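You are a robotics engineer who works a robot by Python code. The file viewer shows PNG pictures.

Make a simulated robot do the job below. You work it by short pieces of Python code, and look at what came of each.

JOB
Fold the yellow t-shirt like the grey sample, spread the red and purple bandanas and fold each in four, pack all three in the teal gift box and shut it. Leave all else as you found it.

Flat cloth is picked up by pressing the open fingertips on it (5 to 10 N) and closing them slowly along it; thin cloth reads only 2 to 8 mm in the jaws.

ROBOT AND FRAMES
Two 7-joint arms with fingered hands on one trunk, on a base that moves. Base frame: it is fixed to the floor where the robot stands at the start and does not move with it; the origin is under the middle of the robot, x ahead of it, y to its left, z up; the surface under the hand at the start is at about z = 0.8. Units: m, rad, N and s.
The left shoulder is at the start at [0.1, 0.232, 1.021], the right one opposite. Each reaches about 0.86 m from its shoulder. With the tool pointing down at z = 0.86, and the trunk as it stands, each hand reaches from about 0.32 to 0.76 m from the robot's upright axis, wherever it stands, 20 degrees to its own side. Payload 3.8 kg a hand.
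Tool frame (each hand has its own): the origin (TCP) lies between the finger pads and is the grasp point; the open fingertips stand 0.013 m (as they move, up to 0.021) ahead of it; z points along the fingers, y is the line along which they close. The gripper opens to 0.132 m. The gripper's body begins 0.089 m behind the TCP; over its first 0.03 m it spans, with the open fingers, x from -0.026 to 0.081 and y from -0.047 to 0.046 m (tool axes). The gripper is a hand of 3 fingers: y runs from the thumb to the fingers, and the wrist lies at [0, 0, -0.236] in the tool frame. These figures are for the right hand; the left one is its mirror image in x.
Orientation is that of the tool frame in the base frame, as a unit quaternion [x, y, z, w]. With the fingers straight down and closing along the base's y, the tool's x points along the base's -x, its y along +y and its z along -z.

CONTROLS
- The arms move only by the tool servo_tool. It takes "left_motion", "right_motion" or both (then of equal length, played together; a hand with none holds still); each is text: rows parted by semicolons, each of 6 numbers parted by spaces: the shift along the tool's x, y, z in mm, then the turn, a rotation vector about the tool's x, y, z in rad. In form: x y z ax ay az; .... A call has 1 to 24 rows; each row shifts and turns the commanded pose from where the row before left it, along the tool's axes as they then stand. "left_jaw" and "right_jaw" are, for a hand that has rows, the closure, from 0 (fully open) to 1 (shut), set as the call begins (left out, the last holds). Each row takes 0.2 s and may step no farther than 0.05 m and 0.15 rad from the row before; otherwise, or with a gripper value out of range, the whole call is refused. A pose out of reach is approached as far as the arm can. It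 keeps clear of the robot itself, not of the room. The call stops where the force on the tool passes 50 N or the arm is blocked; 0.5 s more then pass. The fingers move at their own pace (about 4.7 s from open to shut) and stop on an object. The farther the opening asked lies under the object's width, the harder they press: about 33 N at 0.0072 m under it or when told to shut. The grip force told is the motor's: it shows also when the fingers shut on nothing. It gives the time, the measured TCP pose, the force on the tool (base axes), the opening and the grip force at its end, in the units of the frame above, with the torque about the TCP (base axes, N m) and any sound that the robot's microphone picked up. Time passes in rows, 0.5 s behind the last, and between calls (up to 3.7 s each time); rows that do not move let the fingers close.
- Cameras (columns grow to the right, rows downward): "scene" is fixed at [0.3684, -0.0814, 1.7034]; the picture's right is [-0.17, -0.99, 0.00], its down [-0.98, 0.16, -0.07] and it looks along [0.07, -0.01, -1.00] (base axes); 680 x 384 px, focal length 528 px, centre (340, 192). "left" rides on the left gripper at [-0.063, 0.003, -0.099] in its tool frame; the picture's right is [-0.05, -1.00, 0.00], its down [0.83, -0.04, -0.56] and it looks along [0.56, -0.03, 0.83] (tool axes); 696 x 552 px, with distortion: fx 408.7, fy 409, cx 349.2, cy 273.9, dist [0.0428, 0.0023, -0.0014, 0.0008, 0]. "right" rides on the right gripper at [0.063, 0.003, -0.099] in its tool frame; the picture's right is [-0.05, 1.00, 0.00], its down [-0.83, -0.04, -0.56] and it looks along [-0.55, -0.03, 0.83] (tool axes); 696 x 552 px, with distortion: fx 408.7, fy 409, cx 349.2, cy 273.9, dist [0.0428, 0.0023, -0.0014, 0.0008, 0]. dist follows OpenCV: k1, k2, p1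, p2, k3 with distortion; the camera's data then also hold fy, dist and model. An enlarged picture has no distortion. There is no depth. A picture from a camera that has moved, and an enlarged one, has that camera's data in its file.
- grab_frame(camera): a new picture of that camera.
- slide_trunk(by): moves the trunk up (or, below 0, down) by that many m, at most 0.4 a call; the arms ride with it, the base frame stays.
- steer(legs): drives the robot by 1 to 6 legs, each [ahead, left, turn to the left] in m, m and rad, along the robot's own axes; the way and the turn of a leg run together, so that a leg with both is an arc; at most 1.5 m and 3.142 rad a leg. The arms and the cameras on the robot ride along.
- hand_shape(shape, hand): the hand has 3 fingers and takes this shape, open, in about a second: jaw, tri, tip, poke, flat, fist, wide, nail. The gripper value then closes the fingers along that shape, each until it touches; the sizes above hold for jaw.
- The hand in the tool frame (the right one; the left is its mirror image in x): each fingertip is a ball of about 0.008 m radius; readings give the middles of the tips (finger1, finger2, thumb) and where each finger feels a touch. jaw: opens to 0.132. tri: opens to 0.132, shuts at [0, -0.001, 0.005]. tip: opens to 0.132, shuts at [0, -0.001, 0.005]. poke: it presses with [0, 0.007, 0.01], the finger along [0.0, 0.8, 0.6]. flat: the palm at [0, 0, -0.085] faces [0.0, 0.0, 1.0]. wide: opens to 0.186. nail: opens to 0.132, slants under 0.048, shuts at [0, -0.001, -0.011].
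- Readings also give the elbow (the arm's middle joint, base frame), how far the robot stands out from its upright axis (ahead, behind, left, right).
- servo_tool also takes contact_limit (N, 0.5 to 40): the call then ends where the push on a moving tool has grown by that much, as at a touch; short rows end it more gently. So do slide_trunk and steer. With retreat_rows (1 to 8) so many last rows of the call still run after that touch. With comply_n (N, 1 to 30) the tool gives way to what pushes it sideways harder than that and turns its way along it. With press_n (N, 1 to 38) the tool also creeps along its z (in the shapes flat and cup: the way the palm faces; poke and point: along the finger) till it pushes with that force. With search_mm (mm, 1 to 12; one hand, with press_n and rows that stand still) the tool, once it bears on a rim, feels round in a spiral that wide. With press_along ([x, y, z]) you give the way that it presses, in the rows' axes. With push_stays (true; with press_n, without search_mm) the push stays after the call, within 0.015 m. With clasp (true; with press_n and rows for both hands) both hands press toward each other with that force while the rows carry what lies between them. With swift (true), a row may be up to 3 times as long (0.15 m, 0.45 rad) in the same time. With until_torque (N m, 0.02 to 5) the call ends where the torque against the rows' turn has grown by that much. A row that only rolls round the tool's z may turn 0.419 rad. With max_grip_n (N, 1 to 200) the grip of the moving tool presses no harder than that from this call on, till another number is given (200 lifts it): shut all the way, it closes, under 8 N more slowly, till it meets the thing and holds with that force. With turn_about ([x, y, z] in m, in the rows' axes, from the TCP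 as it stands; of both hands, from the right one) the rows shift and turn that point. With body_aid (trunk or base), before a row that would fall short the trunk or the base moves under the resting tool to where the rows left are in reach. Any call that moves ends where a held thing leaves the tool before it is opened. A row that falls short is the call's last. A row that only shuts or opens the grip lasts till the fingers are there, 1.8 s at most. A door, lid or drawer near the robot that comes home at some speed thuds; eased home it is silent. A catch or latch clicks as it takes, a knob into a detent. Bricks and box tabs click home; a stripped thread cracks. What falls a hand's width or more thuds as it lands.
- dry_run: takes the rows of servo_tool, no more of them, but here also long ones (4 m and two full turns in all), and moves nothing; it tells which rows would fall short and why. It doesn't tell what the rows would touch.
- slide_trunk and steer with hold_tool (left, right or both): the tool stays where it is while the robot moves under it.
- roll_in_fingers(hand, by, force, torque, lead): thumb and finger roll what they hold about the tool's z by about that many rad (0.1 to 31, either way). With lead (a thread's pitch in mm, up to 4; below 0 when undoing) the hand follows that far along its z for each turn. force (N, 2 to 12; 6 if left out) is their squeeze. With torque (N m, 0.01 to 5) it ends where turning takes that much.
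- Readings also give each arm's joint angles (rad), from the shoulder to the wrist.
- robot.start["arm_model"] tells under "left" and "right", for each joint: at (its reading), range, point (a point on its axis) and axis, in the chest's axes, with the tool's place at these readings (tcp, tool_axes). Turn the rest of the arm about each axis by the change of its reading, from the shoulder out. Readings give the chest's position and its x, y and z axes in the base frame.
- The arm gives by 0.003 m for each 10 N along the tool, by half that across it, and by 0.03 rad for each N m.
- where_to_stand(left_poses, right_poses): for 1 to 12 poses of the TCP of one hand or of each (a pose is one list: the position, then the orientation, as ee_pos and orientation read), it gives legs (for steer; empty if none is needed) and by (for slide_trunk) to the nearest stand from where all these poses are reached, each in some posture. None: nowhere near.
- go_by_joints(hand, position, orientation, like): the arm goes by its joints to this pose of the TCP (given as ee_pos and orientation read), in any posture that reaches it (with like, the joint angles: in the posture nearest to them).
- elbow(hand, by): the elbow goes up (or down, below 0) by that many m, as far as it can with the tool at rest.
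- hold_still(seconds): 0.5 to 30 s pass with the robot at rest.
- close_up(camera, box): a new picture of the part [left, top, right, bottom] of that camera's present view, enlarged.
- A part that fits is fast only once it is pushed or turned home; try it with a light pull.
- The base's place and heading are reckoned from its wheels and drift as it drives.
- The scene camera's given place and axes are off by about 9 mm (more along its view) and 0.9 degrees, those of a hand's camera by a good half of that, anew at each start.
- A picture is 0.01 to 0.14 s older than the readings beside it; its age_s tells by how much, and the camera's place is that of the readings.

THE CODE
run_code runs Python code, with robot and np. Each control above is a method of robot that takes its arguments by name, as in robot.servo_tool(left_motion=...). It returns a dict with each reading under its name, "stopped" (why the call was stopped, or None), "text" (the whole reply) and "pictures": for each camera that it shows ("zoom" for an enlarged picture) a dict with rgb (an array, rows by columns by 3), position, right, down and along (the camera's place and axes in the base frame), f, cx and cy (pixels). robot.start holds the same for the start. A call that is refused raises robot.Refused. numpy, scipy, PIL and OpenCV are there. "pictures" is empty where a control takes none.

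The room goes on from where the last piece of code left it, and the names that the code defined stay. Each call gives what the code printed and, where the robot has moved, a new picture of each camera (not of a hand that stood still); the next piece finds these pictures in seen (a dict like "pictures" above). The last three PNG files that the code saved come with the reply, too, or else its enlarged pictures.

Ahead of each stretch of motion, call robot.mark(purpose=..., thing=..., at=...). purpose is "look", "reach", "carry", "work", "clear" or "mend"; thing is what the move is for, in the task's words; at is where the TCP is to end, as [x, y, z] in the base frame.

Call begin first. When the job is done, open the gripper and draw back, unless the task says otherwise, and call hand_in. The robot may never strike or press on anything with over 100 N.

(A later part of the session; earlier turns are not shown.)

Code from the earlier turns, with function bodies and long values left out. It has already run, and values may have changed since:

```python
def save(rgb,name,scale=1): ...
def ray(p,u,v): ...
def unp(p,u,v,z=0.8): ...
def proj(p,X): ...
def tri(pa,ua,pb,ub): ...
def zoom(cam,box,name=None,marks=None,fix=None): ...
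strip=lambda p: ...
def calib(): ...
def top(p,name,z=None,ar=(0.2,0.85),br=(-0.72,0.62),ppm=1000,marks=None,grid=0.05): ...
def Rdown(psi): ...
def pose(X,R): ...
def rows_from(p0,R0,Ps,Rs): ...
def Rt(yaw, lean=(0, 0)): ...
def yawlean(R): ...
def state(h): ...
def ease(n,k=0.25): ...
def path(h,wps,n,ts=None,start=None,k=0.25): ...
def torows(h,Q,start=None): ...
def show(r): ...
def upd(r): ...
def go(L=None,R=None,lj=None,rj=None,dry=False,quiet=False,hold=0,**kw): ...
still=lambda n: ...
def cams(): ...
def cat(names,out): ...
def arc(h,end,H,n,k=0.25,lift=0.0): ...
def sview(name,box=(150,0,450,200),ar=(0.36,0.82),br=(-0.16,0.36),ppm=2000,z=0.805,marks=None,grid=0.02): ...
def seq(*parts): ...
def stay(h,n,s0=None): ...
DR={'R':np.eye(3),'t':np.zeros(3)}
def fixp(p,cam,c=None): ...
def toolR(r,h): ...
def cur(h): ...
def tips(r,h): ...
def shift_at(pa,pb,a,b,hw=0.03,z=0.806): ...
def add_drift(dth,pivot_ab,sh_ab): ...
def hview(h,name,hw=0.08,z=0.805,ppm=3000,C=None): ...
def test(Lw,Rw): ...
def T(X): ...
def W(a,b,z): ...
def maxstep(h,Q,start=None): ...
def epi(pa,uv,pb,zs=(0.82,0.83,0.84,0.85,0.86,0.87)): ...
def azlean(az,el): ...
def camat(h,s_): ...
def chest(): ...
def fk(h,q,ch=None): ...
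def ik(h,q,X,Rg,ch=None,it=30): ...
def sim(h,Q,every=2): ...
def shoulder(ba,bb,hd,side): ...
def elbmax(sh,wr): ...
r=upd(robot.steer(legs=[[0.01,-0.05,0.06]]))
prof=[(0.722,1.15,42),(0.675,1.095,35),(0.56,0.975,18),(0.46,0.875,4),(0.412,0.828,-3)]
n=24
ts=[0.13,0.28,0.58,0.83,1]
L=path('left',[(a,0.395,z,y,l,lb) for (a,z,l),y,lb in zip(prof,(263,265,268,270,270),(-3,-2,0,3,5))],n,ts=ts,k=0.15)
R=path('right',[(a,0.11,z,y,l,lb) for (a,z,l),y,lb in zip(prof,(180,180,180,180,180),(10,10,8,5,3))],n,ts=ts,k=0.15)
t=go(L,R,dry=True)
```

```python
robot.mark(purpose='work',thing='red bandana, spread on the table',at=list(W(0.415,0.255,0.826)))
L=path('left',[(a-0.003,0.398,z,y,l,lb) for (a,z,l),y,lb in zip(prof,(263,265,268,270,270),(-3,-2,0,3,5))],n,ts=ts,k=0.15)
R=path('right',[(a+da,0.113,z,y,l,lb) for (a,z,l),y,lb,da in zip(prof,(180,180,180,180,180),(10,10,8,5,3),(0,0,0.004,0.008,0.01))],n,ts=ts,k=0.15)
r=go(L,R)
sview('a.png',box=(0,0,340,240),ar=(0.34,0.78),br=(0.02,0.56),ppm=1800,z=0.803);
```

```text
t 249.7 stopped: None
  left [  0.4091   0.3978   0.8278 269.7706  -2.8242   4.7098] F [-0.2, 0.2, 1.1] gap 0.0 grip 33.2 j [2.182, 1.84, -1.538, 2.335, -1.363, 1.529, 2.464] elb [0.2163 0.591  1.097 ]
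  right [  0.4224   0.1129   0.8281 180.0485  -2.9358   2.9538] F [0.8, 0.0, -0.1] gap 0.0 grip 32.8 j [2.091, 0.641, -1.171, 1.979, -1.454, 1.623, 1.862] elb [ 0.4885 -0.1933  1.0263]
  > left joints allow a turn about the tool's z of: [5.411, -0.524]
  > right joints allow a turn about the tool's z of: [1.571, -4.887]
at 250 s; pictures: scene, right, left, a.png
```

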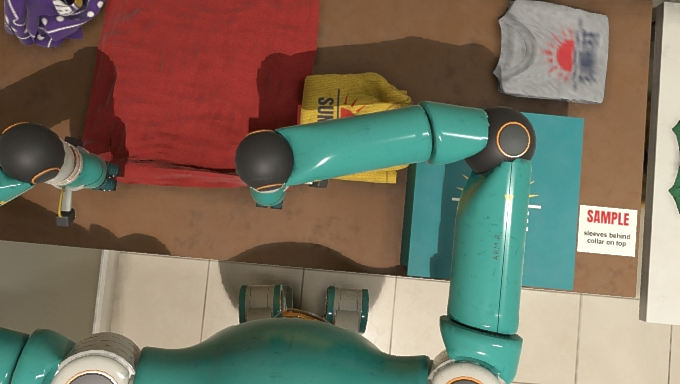

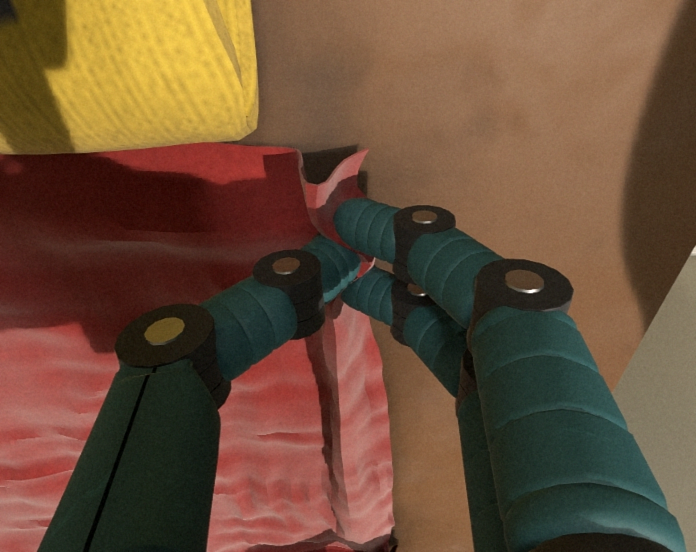

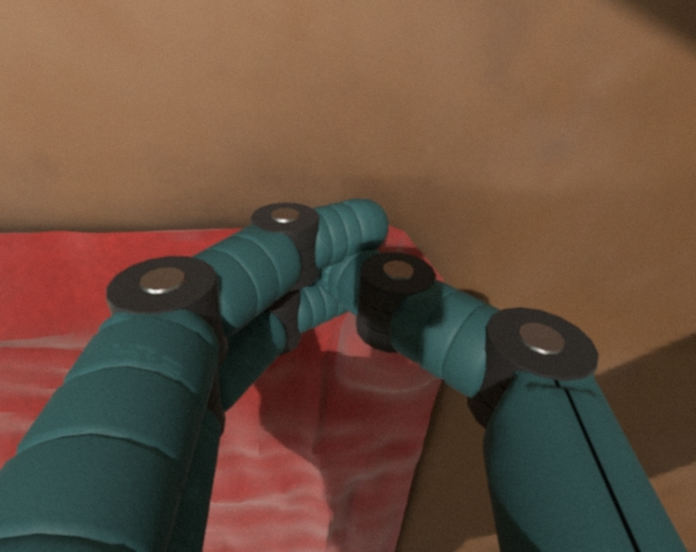

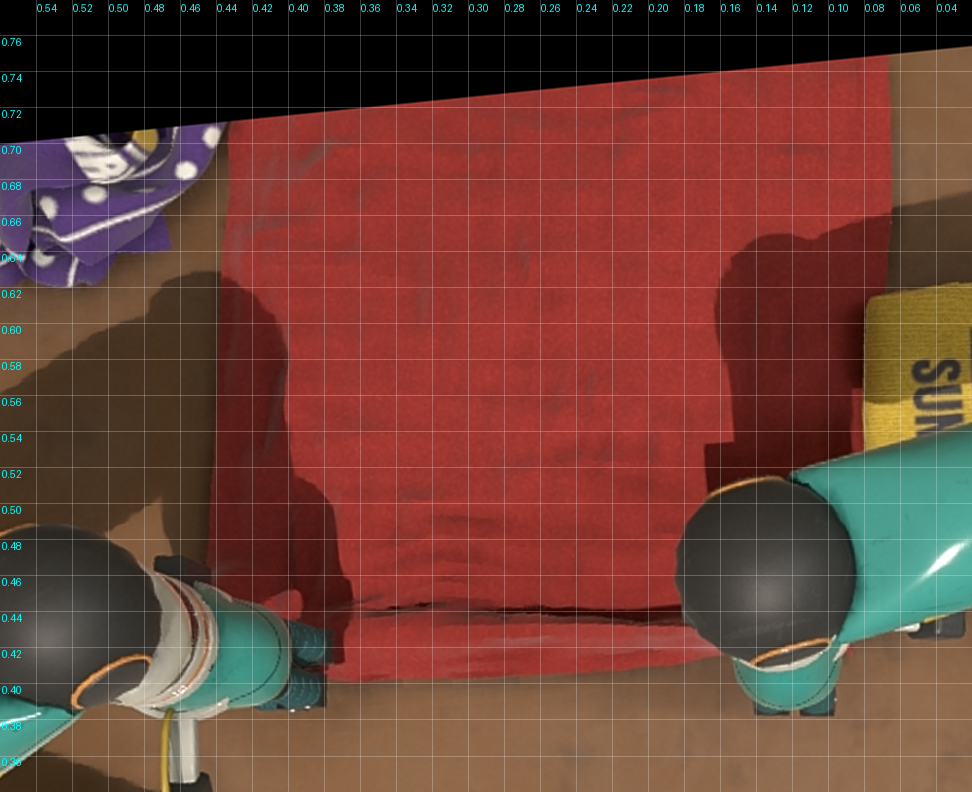

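```python
r=go(path('left',[(0.396,0.399,0.822,270,-3,4)],4),path('right',[(0.406,0.113,0.820,180,-3,3)],4),quiet=True)
robot.mark(purpose='reach',thing='red bandana, near corners to fold',at=list(W(0.39,0.11,0.815)))
qL=(0.396,0.404,0.826,270,-3,4); qR=(0.398,0.113,0.824,180,-3,3)
L=seq(path('left',[qL],4),path('left',[(0.396,0.405,0.856,270,0,0)],6,start=qL)); L=seq(L,stay('left',12,L[-1]))
R=seq(path('right',[qR],4),path('right',[(0.396,0.115,0.852,190,-2,2),(0.394,0.115,0.858,270,0,0)],18,start=qR,ts=[0.25,1],k=0.15)); print(maxstep('right',R))
t=go(L,R,dry=True)
if 'every row' in t:
    r=go(L,R,lj=0.825,rj=0.825)
    hview('left','l.png',z=0.801,hw=0.06,ppm=4500);hview('right','r.png',z=0.801,hw=0.06,ppm=4500);cat(['l.png','r.png'],'b.png')
    sview('a.png',box=(0,0,340,240),ar=(0.34,0.78),br=(0.02,0.56),ppm=1800,z=0.803);
```

```text
(np.float64(8.63714073058903), np.float64(0.15552896836281016))
every row is in reach
left fingertips at the last pose, as now bent (base frame): [[0.478, 0.292, 0.854], [0.5, 0.279, 0.852], [0.489, 0.285, 0.856]]
right fingertips at the last pose, as now bent (base frame): [[0.421, 0.0, 0.853], [0.398, 0.007, 0.853], [0.411, 0.011, 0.855]]
t 255.6 stopped: None
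  left [  0.396    0.4046   0.8556 269.6727   0.0684   0.3557] F [-0.3, 0.1, 0.1] gap 0.0221 grip 0.0 j [2.21, 1.979, -1.471, 2.365, -1.274, 1.525, 2.37] elb [0.1721 0.5976 1.0981]
  right [  0.3946   0.1154   0.8577 270.2404  -0.2739   0.3094] F [0.6, -0.3, -0.1] gap 0.0246 grip 0.0 j [2.162, 0.578, -1.122, 2.019, -1.407, 1.716, 0.417] elb [ 0.4876 -0.1675  1.0439]
  > left joints allow a turn about the tool's z of: [5.236, -0.524]
  > right joints allow a turn about the tool's z of: [2.618, -3.316]
at 256 s; pictures: scene, right, left, r.png, b.png, a.png
```

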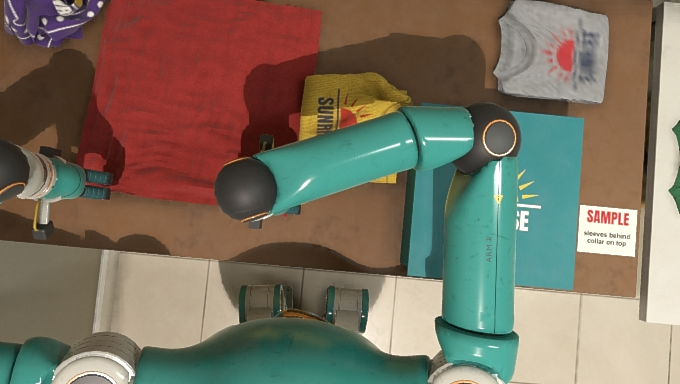

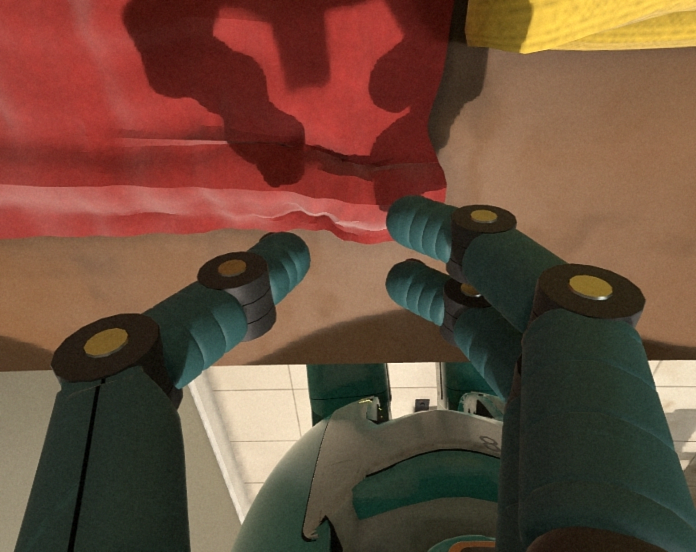

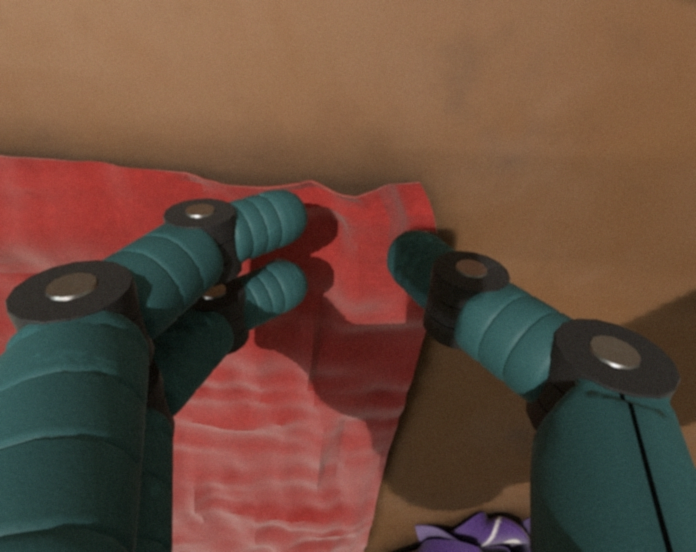

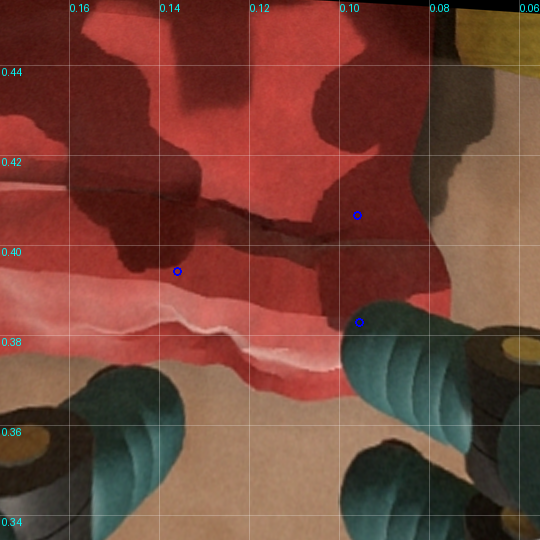

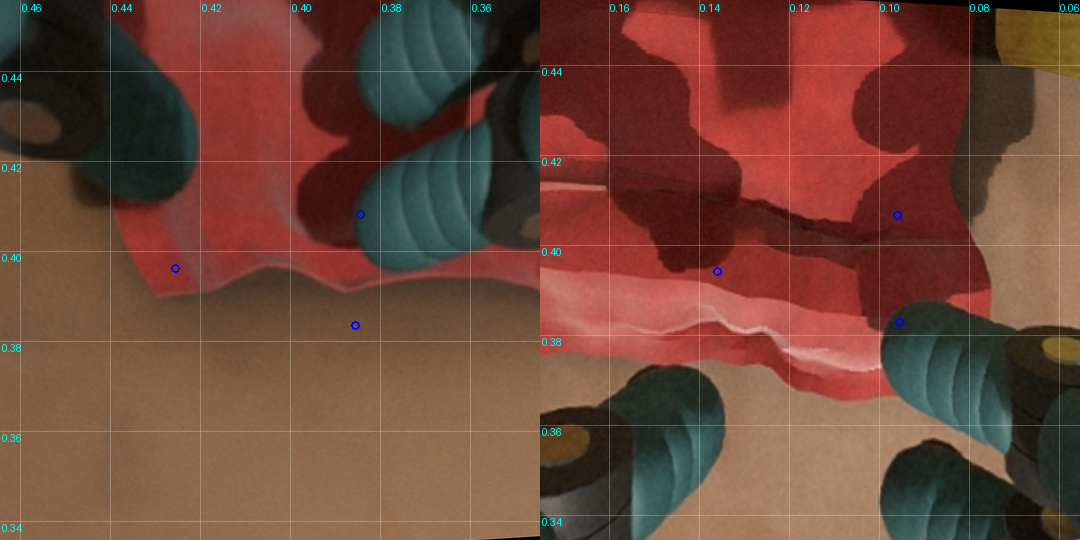

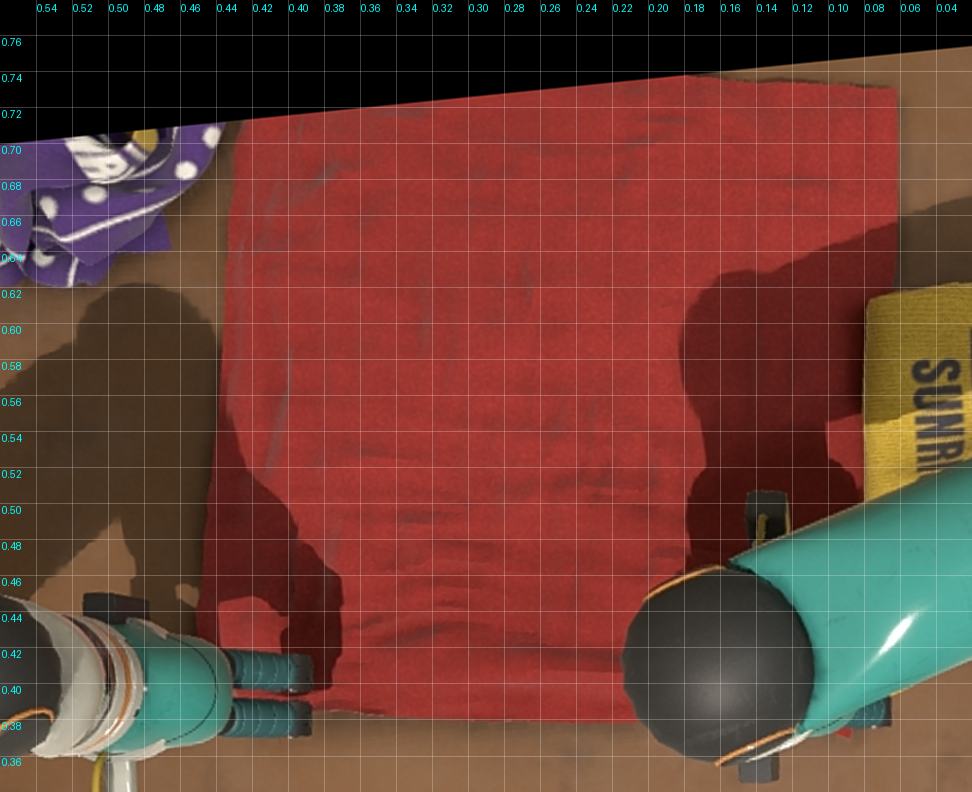

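```python
r=go(path('left',[(0.398,0.406,0.826,270,0,0)],6),path('right',[(0.379,0.104,0.822,270,0,0)],6),quiet=True)
r=go(still(6),still(6),press_n=6)
if r['left_force'][2]>3 and r['right_force'][2]>3:
    robot.mark(purpose='work',thing='red bandana, first fold',at=list(W(0.71,0.25,0.82)))
    r=go('0 3 0 0 0 0; '*4+still(3),'0 -3 0 0 0 0; '*4+still(3),lj=1,rj=1,press_n=6)
```

```text
t 258.4 stopped: None
  left [  0.3979   0.4057   0.8176 270.2404   0.2427  -0.0823] F [-0.1, 0.6, 8.5] gap 0.0224 grip 0.0 j [2.117, 1.97, -1.524, 2.382, -1.368, 1.407, 2.379] elb [0.1749 0.5984 1.095 ]
  right [  0.3788   0.104    0.8131 269.6727   0.015   -0.1136] F [1.0, -0.5, 6.8] gap 0.025 grip 0.1 j [2.087, 0.578, -1.19, 2.115, -1.501, 1.67, 0.489] elb [ 0.4891 -0.1734  1.018 ]
  > left joints allow a turn about the tool's z of: [5.236, -0.524]
  > right joints allow a turn about the tool's z of: [2.443, -3.491]
t 260.3 stopped: None
  left [  0.3979   0.3937   0.8169 270.1268   0.2581  -0.1961] F [0.1, 0.4, 0.7] gap 0.0 grip 33.4 j [2.115, 1.939, -1.511, 2.4, -1.368, 1.405, 2.428] elb [0.1847 0.5969 1.0951]
  right [  0.3787   0.1162   0.8133 269.6727  -0.0985  -0.1286] F [0.5, -0.5, 4.9] gap 0.0 grip 33.2 j [2.098, 0.541, -1.194, 2.077, -1.503, 1.67, 0.487] elb [ 0.4893 -0.1618  1.0182]
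  > left joints allow a turn about the tool's z of: [5.411, -0.524]
  > right joints allow a turn about the tool's z of: [2.443, -3.491]
at 260 s; pictures: scene, right, left
```

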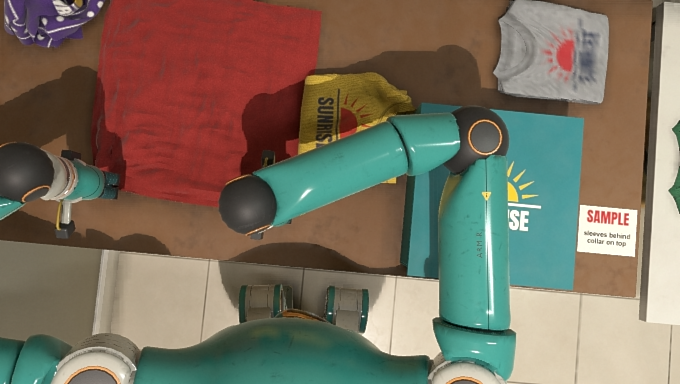

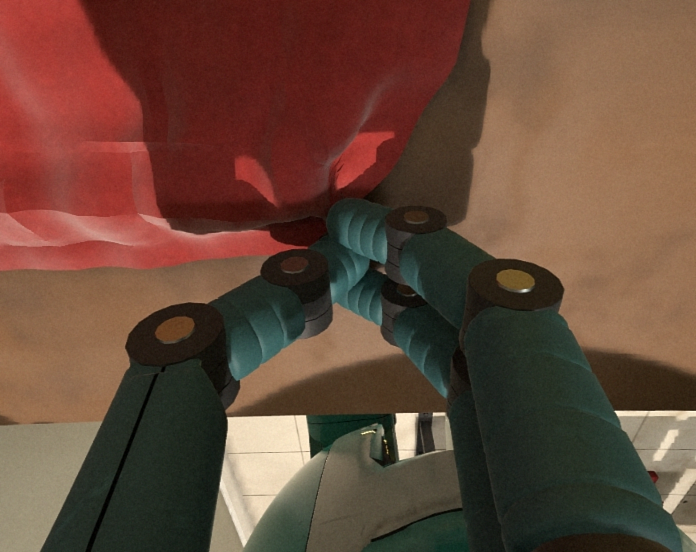

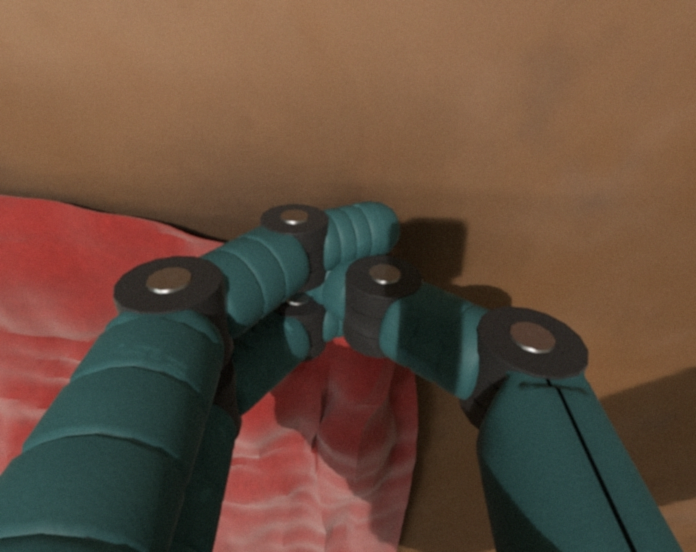

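```python
n=22; ts=[0.14,0.32,0.52,0.72,0.88,1]
fr=[(0.07,0.86,0),(0.26,0.905,0),(0.52,0.915,0),(0.77,0.89,2),(0.92,0.855,4),(1.0,0.835,5)]
L=path('left',[(0.398+f*0.302,0.394-f*0.007,z,267,l,0) for f,z,l in fr],n,ts=ts)
R=path('right',[(0.379+f*0.303,0.116-f*0.012,z,267,l,0) for f,z,l in fr],n,ts=ts)
print(maxstep('left',L),maxstep('right',R))
t=go(L,R,dry=True)
if 'every row' in t:
    r=go(L,R)
    sview('a.png',box=(0,0,340,200),ar=(0.44,0.78),br=(0.02,0.56),ppm=1800,z=0.805);
```

```text
(np.float64(24.06140062423632), np.float64(0.018601612833300234)) (np.float64(23.9985291215941), np.float64(0.015831613941730643))
every row is in reach
left fingertips at the last pose, as now bent (base frame): [[0.769, 0.199, 0.831], [0.791, 0.192, 0.834], [0.774, 0.179, 0.835]]
right fingertips at the last pose, as now bent (base frame): [[0.698, -0.077, 0.833], [0.676, -0.067, 0.831], [0.681, -0.091, 0.834]]
t 267.4 stopped: None
  left [  0.7004   0.3879   0.8325 266.8671   4.962   -0.0426] F [0.1, 0.0, 0.4] gap 0.0 grip 2.9 j [2.121, 1.162, -1.459, 1.162, -1.417, 1.487, 1.93] elb [0.3976 0.4796 1.0641]
  right [  0.682    0.1042   0.8323 266.9803   4.9876  -0.2656] F [0.5, -0.3, 0.1] gap 0.0499 grip 3.1 j [2.208, 0.497, -1.321, 0.998, -1.569, 1.595, -0.48] elb [ 0.485  -0.1381  1.0462]
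  > left joints allow a turn about the tool's z of: [4.887, -1.047]
  > right joints allow a turn about the tool's z of: [3.491, -2.443]
at 268 s; pictures: scene, right, left, a.png
```

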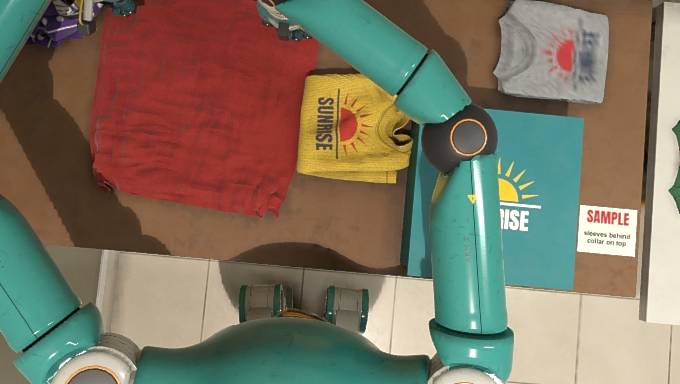

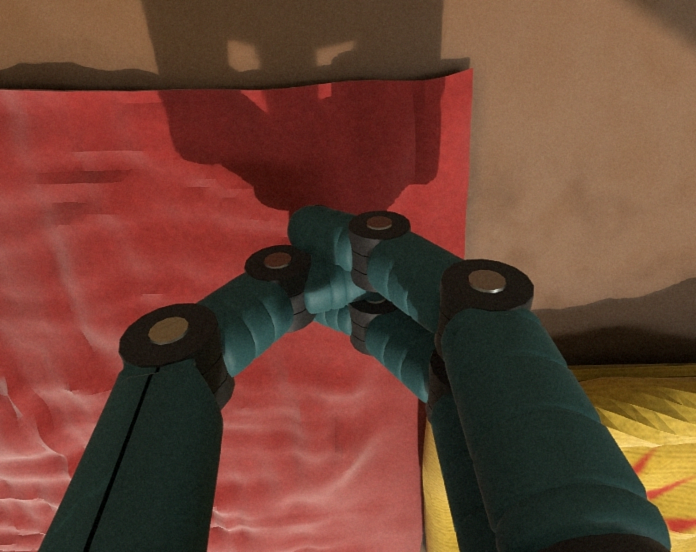

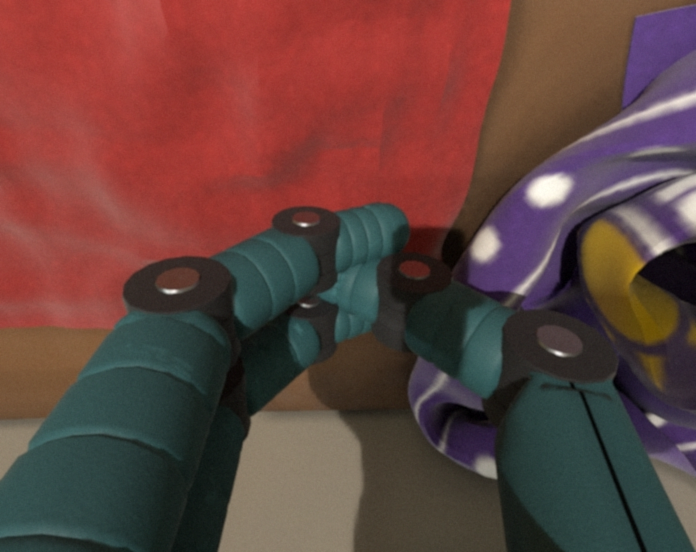

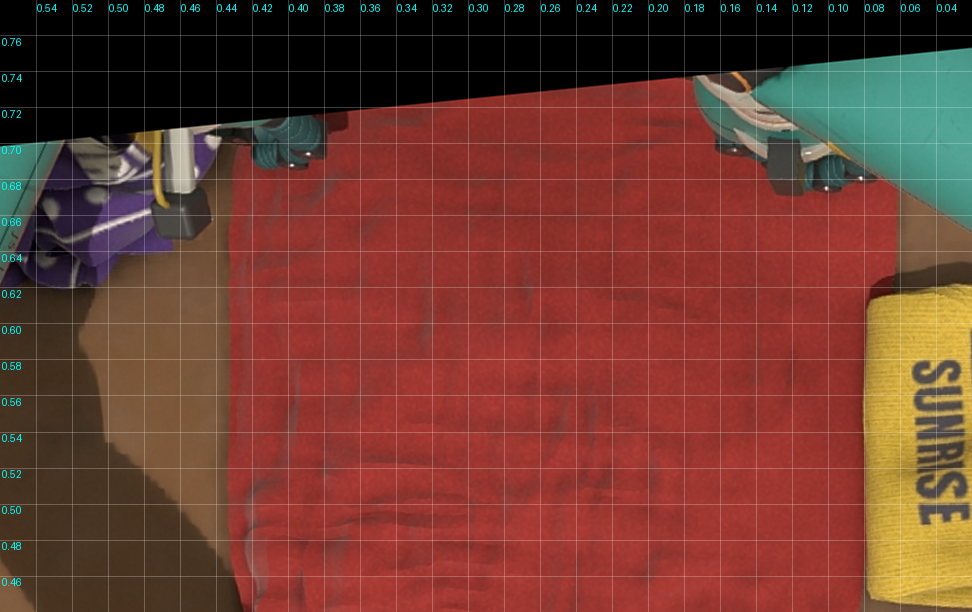

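```python
zz=fixp(zoom('scene',[70,150,160,215]),'scene'); top(zz,'l.png',z=0.803,ar=(0.35,0.45),br=(0.34,0.46),ppm=5000,grid=0.02)
zz=fixp(zoom('scene',[220,160,310,230]),'scene'); top(zz,'r.png',z=0.803,ar=(0.35,0.45),br=(0.06,0.18),ppm=5000,grid=0.02); cat(['l.png','r.png'],'a.png')
p=fixp(robot.grab_frame(camera='left')['pictures']['left'],'left'); top(p,'l.png',z=0.802,ar=(0.66,0.82),br=(0.28,0.50),ppm=3000,grid=0.02)
p=fixp(robot.grab_frame(camera='right')['pictures']['right'],'right'); top(p,'r.png',z=0.802,ar=(0.66,0.82),br=(0.02,0.2),ppm=3000,grid=0.02); cat(['l.png','r.png'],'b.png')
```

```text
at 271 s; pictures: l.png, r.png, b.png
```

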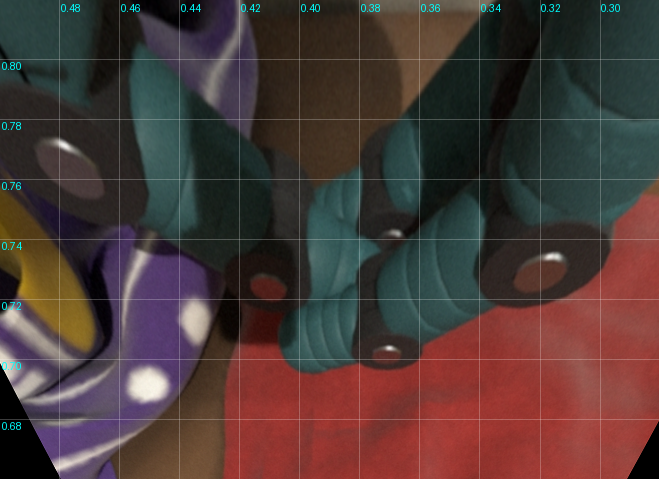

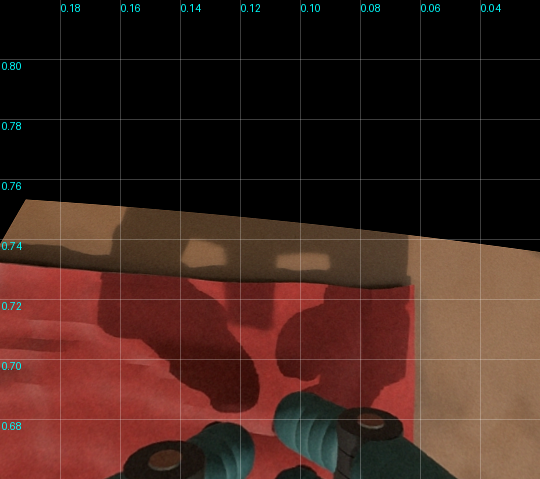

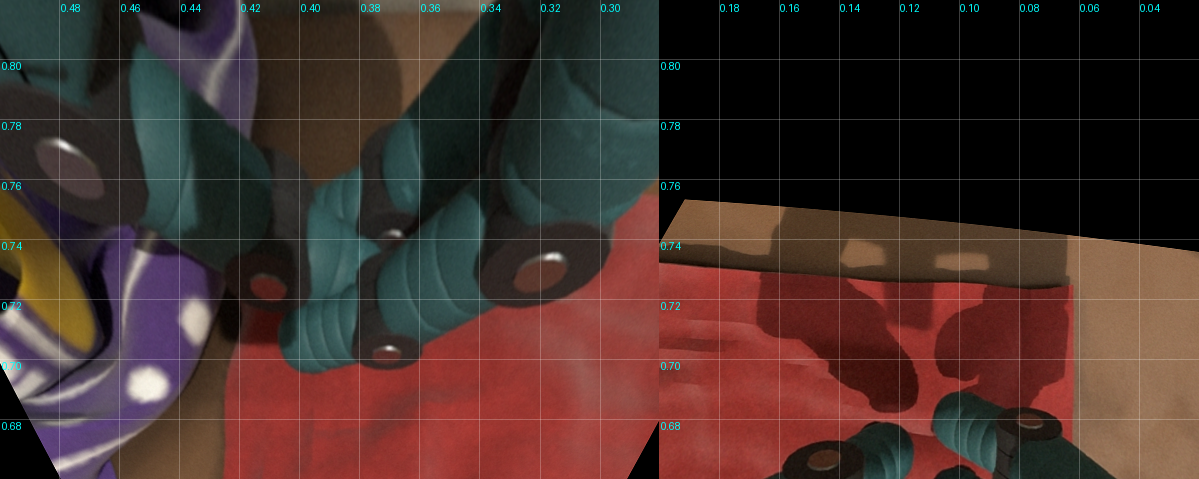

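```python
zz=fixp(zoom('scene',[70,150,160,215]),'scene'); top(zz,'l.png',z=0.803,ar=(0.35,0.45),br=(0.34,0.46),ppm=5000,grid=0.02)
zz=fixp(zoom('scene',[220,160,310,230]),'scene'); top(zz,'r.png',z=0.803,ar=(0.35,0.45),br=(0.06,0.18),ppm=5000,grid=0.02); cat(['l.png','r.png'],'a.png')
sview('b.png',box=(40,0,340,240),ar=(0.34,0.78),br=(0.02,0.50),ppm=1800,z=0.803);
```

```text
at 274 s; pictures: r.png, a.png, b.png
```

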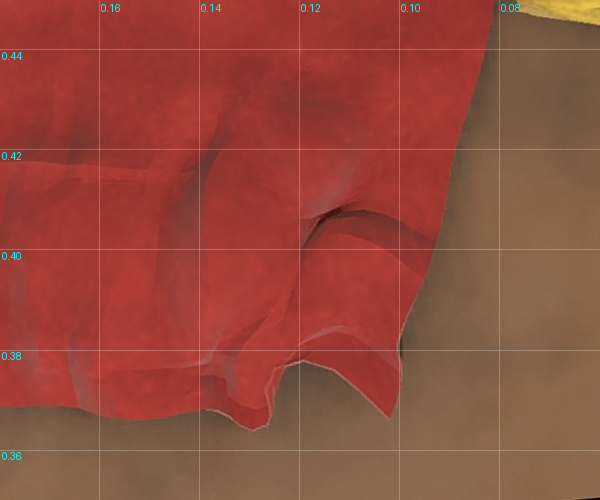

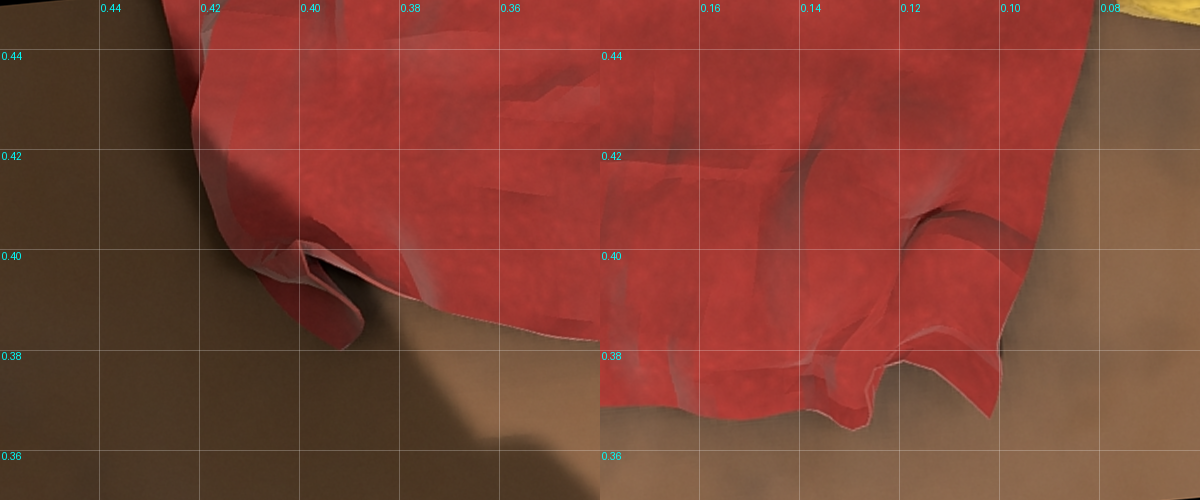

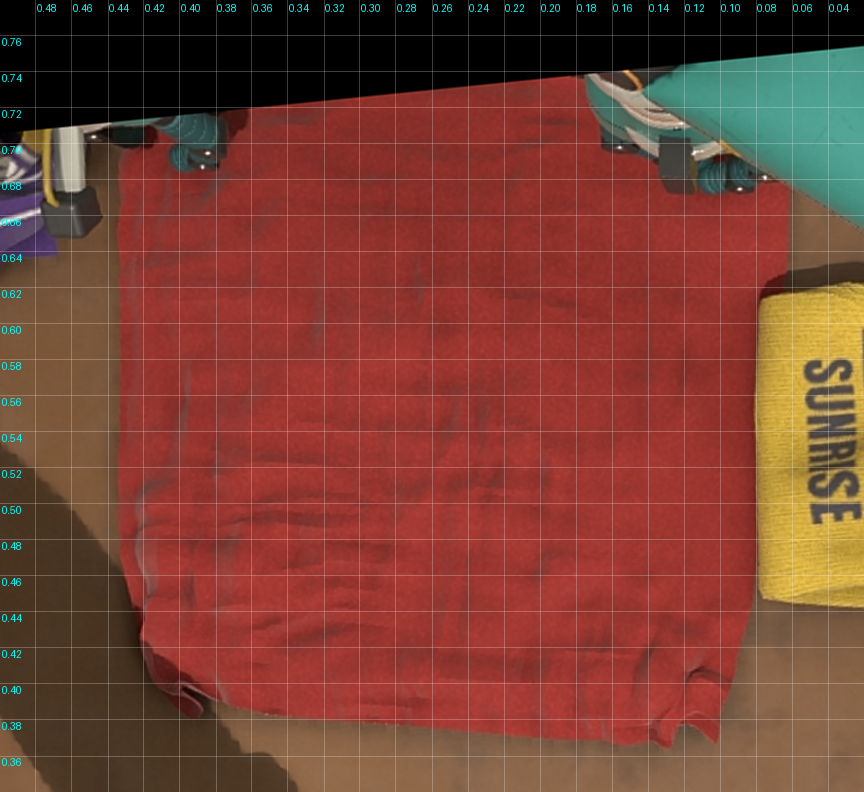

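```python
robot.mark(purpose='mend',thing='red bandana, near corners',at=list(W(0.40,0.40,0.85)))
n=16
L=path('left',[(0.66,0.385,0.87,268,3,0),(0.50,0.395,0.885,270,0,0),(0.41,0.402,0.856,270,0,0)],n)
R=path('right',[(0.64,0.115,0.875,268,3,0),(0.48,0.122,0.885,270,0,0),(0.388,0.125,0.852,270,0,0)],n)
r=go(L,R,lj=0.75,rj=0.75)
za=fixp(zoom('left',[260,130,480,310],'a.png'),'left'); zc=fixp(zoom('right',[240,130,480,310],'c.png'),'right')
```

```text
t 277.4 stopped: None
  left [  0.4096   0.4011   0.8575 270.0133  -0.1443   0.2117] F [-0.1, -0.1, 0.5] gap 0.0314 grip 0.1 j [2.145, 1.934, -1.388, 2.32, -1.26, 1.538, 2.381] elb [0.1872 0.5956 1.0959]
  right [  0.3875   0.124    0.8515 269.8997   0.2271   0.0305] F [0.7, -0.4, 0.0] gap 0.0326 grip 0.1 j [2.269, 0.581, -1.234, 2.016, -1.365, 1.606, 0.435] elb [ 0.4836 -0.1604  1.0721]
  > left joints allow a turn about the tool's z of: [5.236, -0.524]
  > right joints allow a turn about the tool's z of: [2.618, -3.316]
at 277 s; pictures: scene, right, left, a.png, c.png
```

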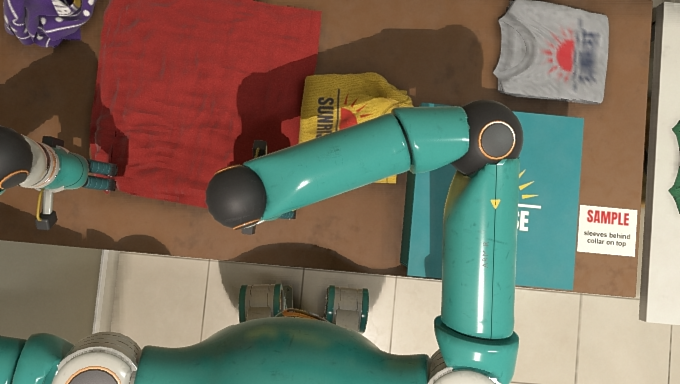

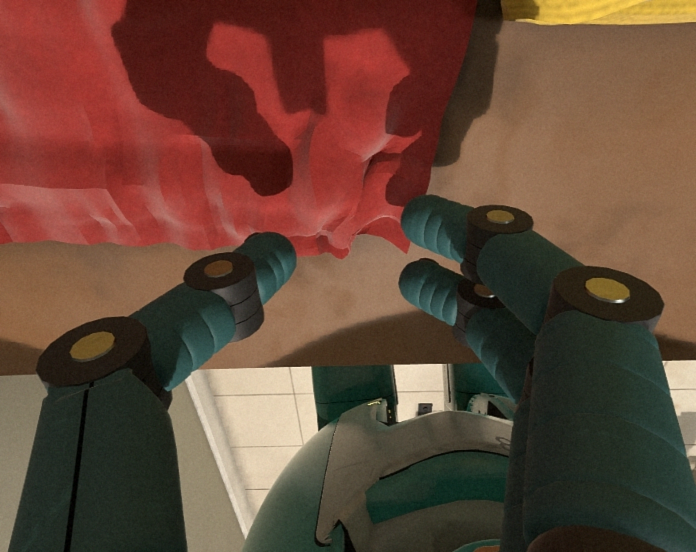

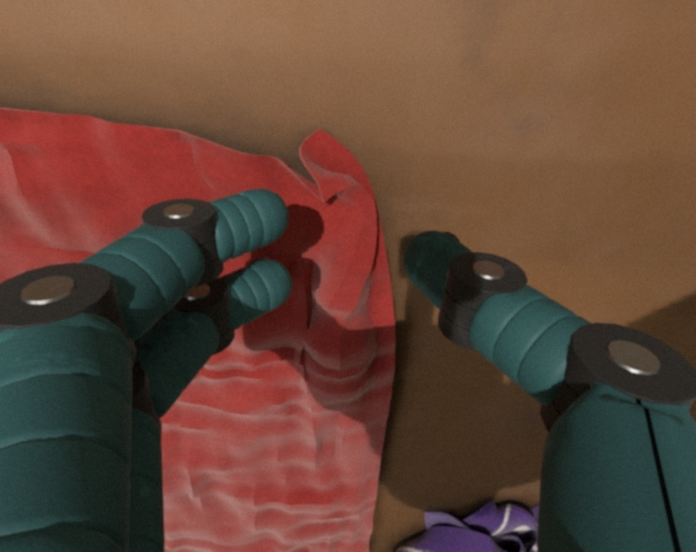

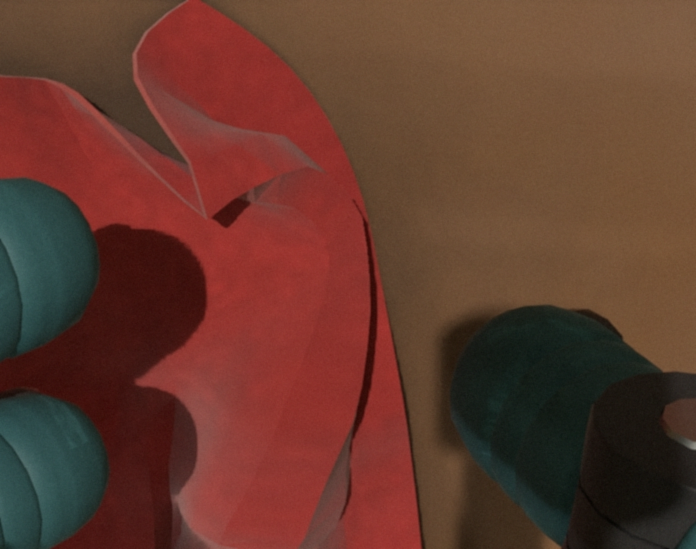

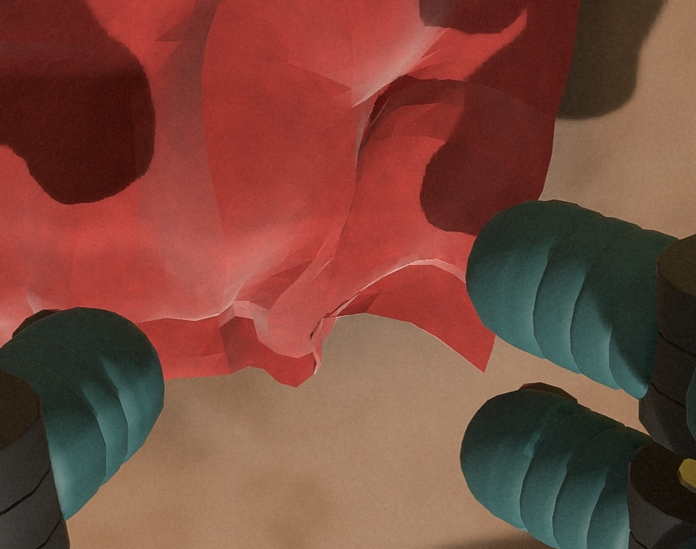

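```python
r=go(path('left',[(0.416,0.400,0.827,270,0,0)],6),path('right',[(0.392,0.124,0.823,270,0,0)],6),lj=0.80,rj=0.80,quiet=True)
r=go(still(6),still(6),press_n=6)
if r['left_force'][2]>3 and r['right_force'][2]>3:
    robot.mark(purpose='work',thing='red bandana, first fold',at=list(W(0.70,0.25,0.82)))
    r=go('0 1.5 0 0 0 0; '*4+still(4),'0 -1.5 0 0 0 0; '*4+still(4),lj=1,rj=1,press_n=6)
    sl,sr=state('left'),state('right')
    r=go(path('left',[(sl[0]+0.02,sl[1],0.862)],6),path('right',[(sr[0]+0.02,sr[1],0.86)],6))
```

```text
t 280.7 stopped: None
  left [  0.4163   0.3989   0.817  270.0133  -0.052   -0.4696] F [0.1, -0.4, 4.3] gap 0.0269 grip 0.0 j [2.049, 1.906, -1.435, 2.327, -1.353, 1.417, 2.386] elb [0.1952 0.5957 1.091 ]
  right [  0.3921   0.125    0.8134 270.2404  -0.1136  -0.0156] F [1.3, -1.6, 7.5] gap 0.0269 grip 0.3 j [2.201, 0.565, -1.292, 2.021, -1.452, 1.566, 0.421] elb [ 0.4868 -0.1606  1.0471]
  > left joints allow a turn about the tool's z of: [5.411, -0.524]
  > right joints allow a turn about the tool's z of: [2.618, -3.316]
t 282.8 stopped: None
  left [  0.4161   0.3927   0.8184 269.8997   0.0611  -0.4542] F [-0.3, -0.7, 6.6] gap 0.0 grip 32.7 j [2.053, 1.894, -1.428, 2.337, -1.351, 1.422, 2.41] elb [0.2007 0.595  1.0909]
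  right [  0.3914   0.1298   0.8141 270.2404   0.0979   0.1292] F [0.3, -2.1, 9.3] gap 0.0 grip 17.3 j [2.206, 0.55, -1.29, 2.007, -1.454, 1.567, 0.422] elb [ 0.4863 -0.1556  1.048 ]
  > left joints allow a turn about the tool's z of: [5.411, -0.524]
  > right joints allow a turn about the tool's z of: [2.618, -3.316]
t 284.6 stopped: None
  left [  0.4365   0.3935   0.8596 270.0133  -0.052   -0.4696] F [-0.8, -1.7, 0.1] gap 0.0 grip 33.1 j [2.11, 1.848, -1.349, 2.234, -1.264, 1.543, 2.382] elb [0.2141 0.5915 1.094 ]
  right [  0.4122   0.1307   0.857  270.2404  -0.0156   0.1136] F [1.3, 1.3, -0.4] gap 0.0 grip 33.5 j [2.262, 0.581, -1.227, 1.929, -1.368, 1.628, 0.342] elb [ 0.4838 -0.1612  1.0699]
  > left joints allow a turn about the tool's z of: [5.411, -0.524]
  > right joints allow a turn about the tool's z of: [2.967, -3.316]
at 285 s; pictures: scene, right, left
```

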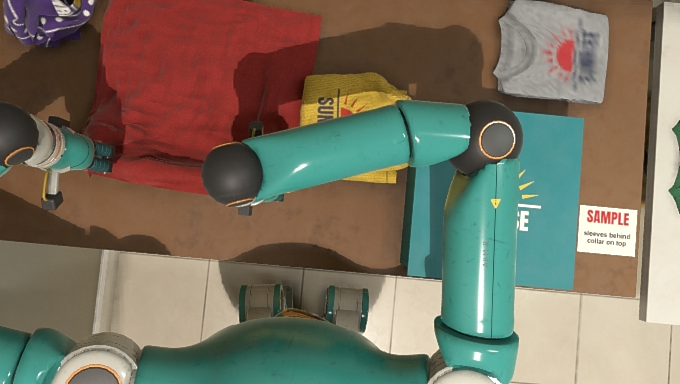

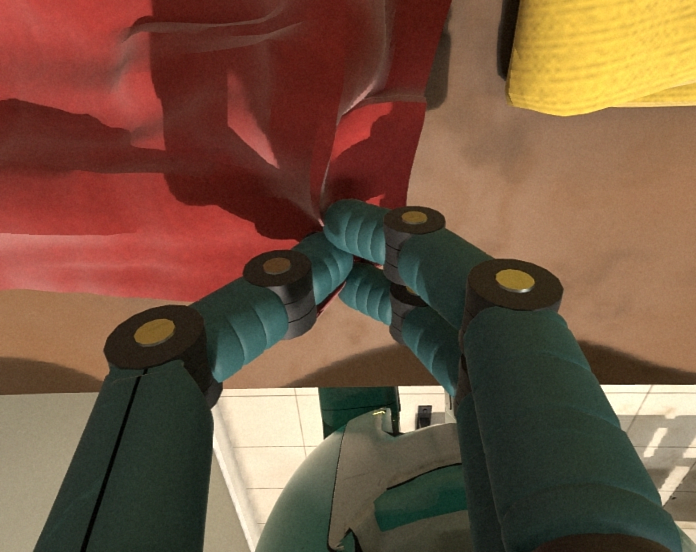

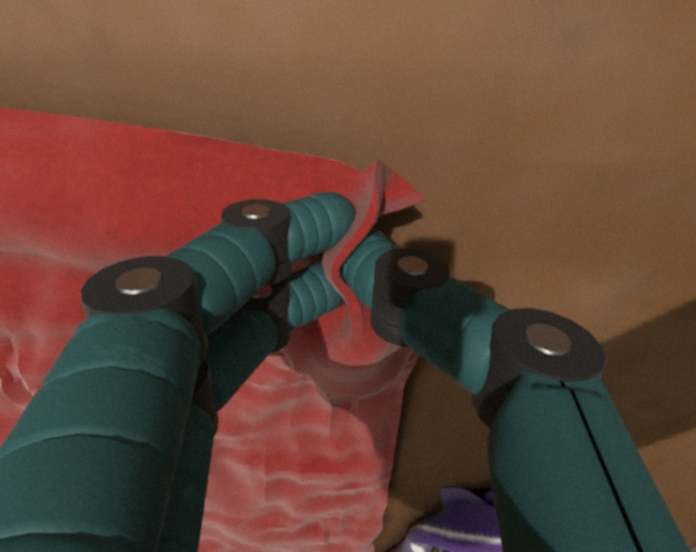

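```python
n=14
L=path('left',[(0.49,0.391,0.905,250,0,0),(0.57,0.388,0.92,232,0,0)],n)
R=path('right',[(0.468,0.131,0.903,290,0,0),(0.547,0.128,0.918,308,0,0)],n)
t=go(L,R,dry=True)
if 'every row' in t:
    r=go(L,R)
    zoom('scene',[40,0,340,200],'a.png')
```

```text
every row is in reach
left fingertips at the last pose, as now bent (base frame): [[0.64, 0.229, 0.915], [0.653, 0.209, 0.915], [0.656, 0.226, 0.916]]
right fingertips at the last pose, as now bent (base frame): [[0.572, -0.018, 0.914], [0.551, -0.029, 0.913], [0.558, -0.016, 0.915]]
t 287.8 stopped: None
  left [  0.5702   0.3874   0.92   232.0281   0.1349   0.09  ] F [-1.2, -3.2, 0.5] gap 0.0 grip 33.0 j [2.178, 1.47, -1.29, 1.66, -1.311, 1.745, 1.566] elb [0.3239 0.5414 1.097 ]
  right [  0.5479   0.129    0.9184 308.012   -0.1545   0.307 ] F [1.9, 3.1, -0.1] gap 0.0 grip 33.5 j [2.328, 0.592, -1.225, 1.422, -1.353, 1.744, -0.799] elb [ 0.4783 -0.1596  1.0959]
  > left joints allow a turn about the tool's z of: [4.538, -1.396]
  > right joints allow a turn about the tool's z of: [4.189, -2.094]
at 288 s; pictures: scene, right, left, a.png
```

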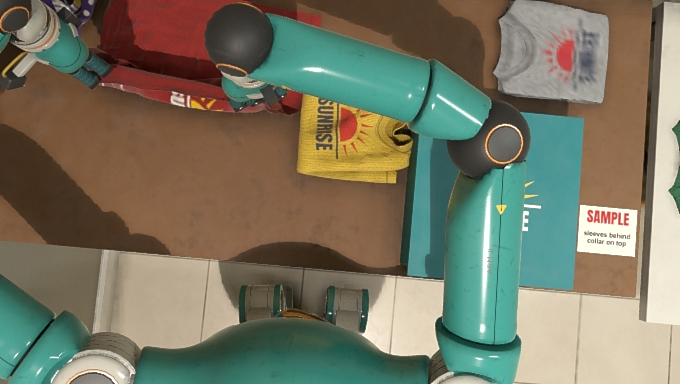

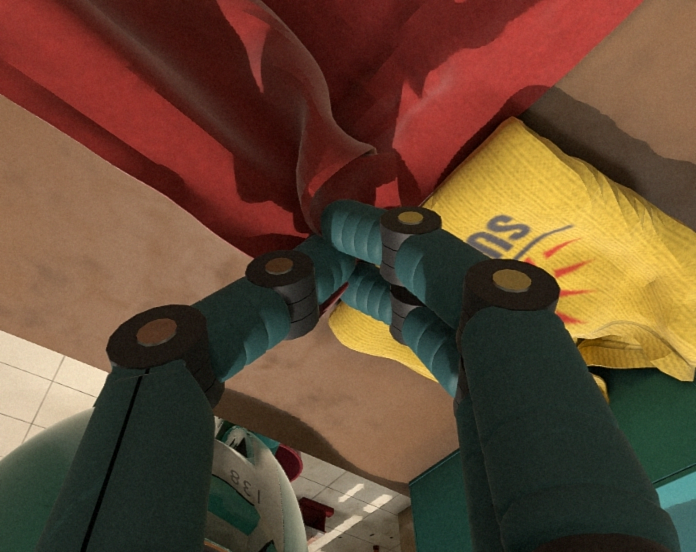

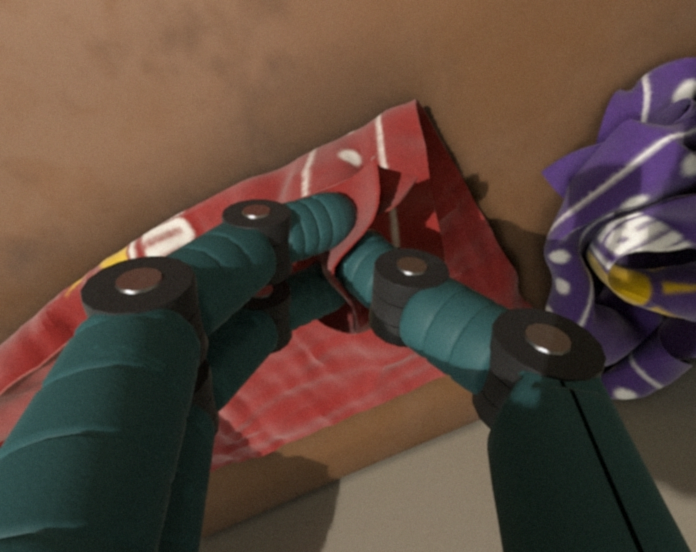

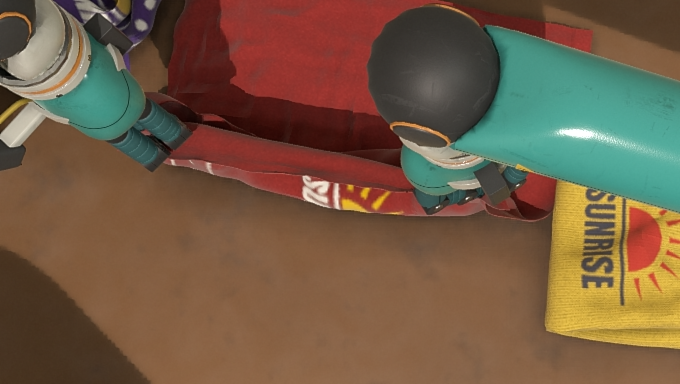

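```python
n=12
L=path('left',[(0.63,0.378,0.905,213,0,0),(0.68,0.374,0.865,198,0,0)],n)
R=path('right',[(0.607,0.13,0.903,327,0,0),(0.657,0.126,0.863,342,0,0)],n)
t=go(L,R,dry=True)
if 'every row' in t:
    r=go(L,R)
    sview('a.png',box=(0,0,340,200),ar=(0.46,0.78),br=(0.02,0.50),ppm=2200,z=0.805);
```

```text
every row is in reach
left fingertips at the last pose, as now bent (base frame): [[0.748, 0.193, 0.86], [0.749, 0.169, 0.86], [0.758, 0.181, 0.862]]
right fingertips at the last pose, as now bent (base frame): [[0.672, -0.044, 0.858], [0.661, -0.066, 0.858], [0.66, -0.051, 0.86]]
t 291.3 stopped: None
  left [  0.6797   0.3735   0.8644 197.8454  -0.0464   0.1553] F [-1.3, -3.4, 0.5] gap 0.0 grip 32.7 j [2.121, 1.136, -1.337, 1.15, -1.436, 1.674, 0.756] elb [0.4017 0.4721 1.066 ]
  right [  0.6556   0.1253   0.8635 342.0316   0.0829   0.0792] F [2.0, 3.1, -0.1] gap 0.0 grip 33.4 j [2.258, 0.44, -1.279, 0.923, -1.494, 1.695, -1.787] elb [ 0.4803 -0.1168  1.0599]
  > left joints allow a turn about the tool's z of: [3.665, -2.269]
  > right joints allow a turn about the tool's z of: [4.712, -1.222]
at 291 s; pictures: scene, right, left, a.png
```

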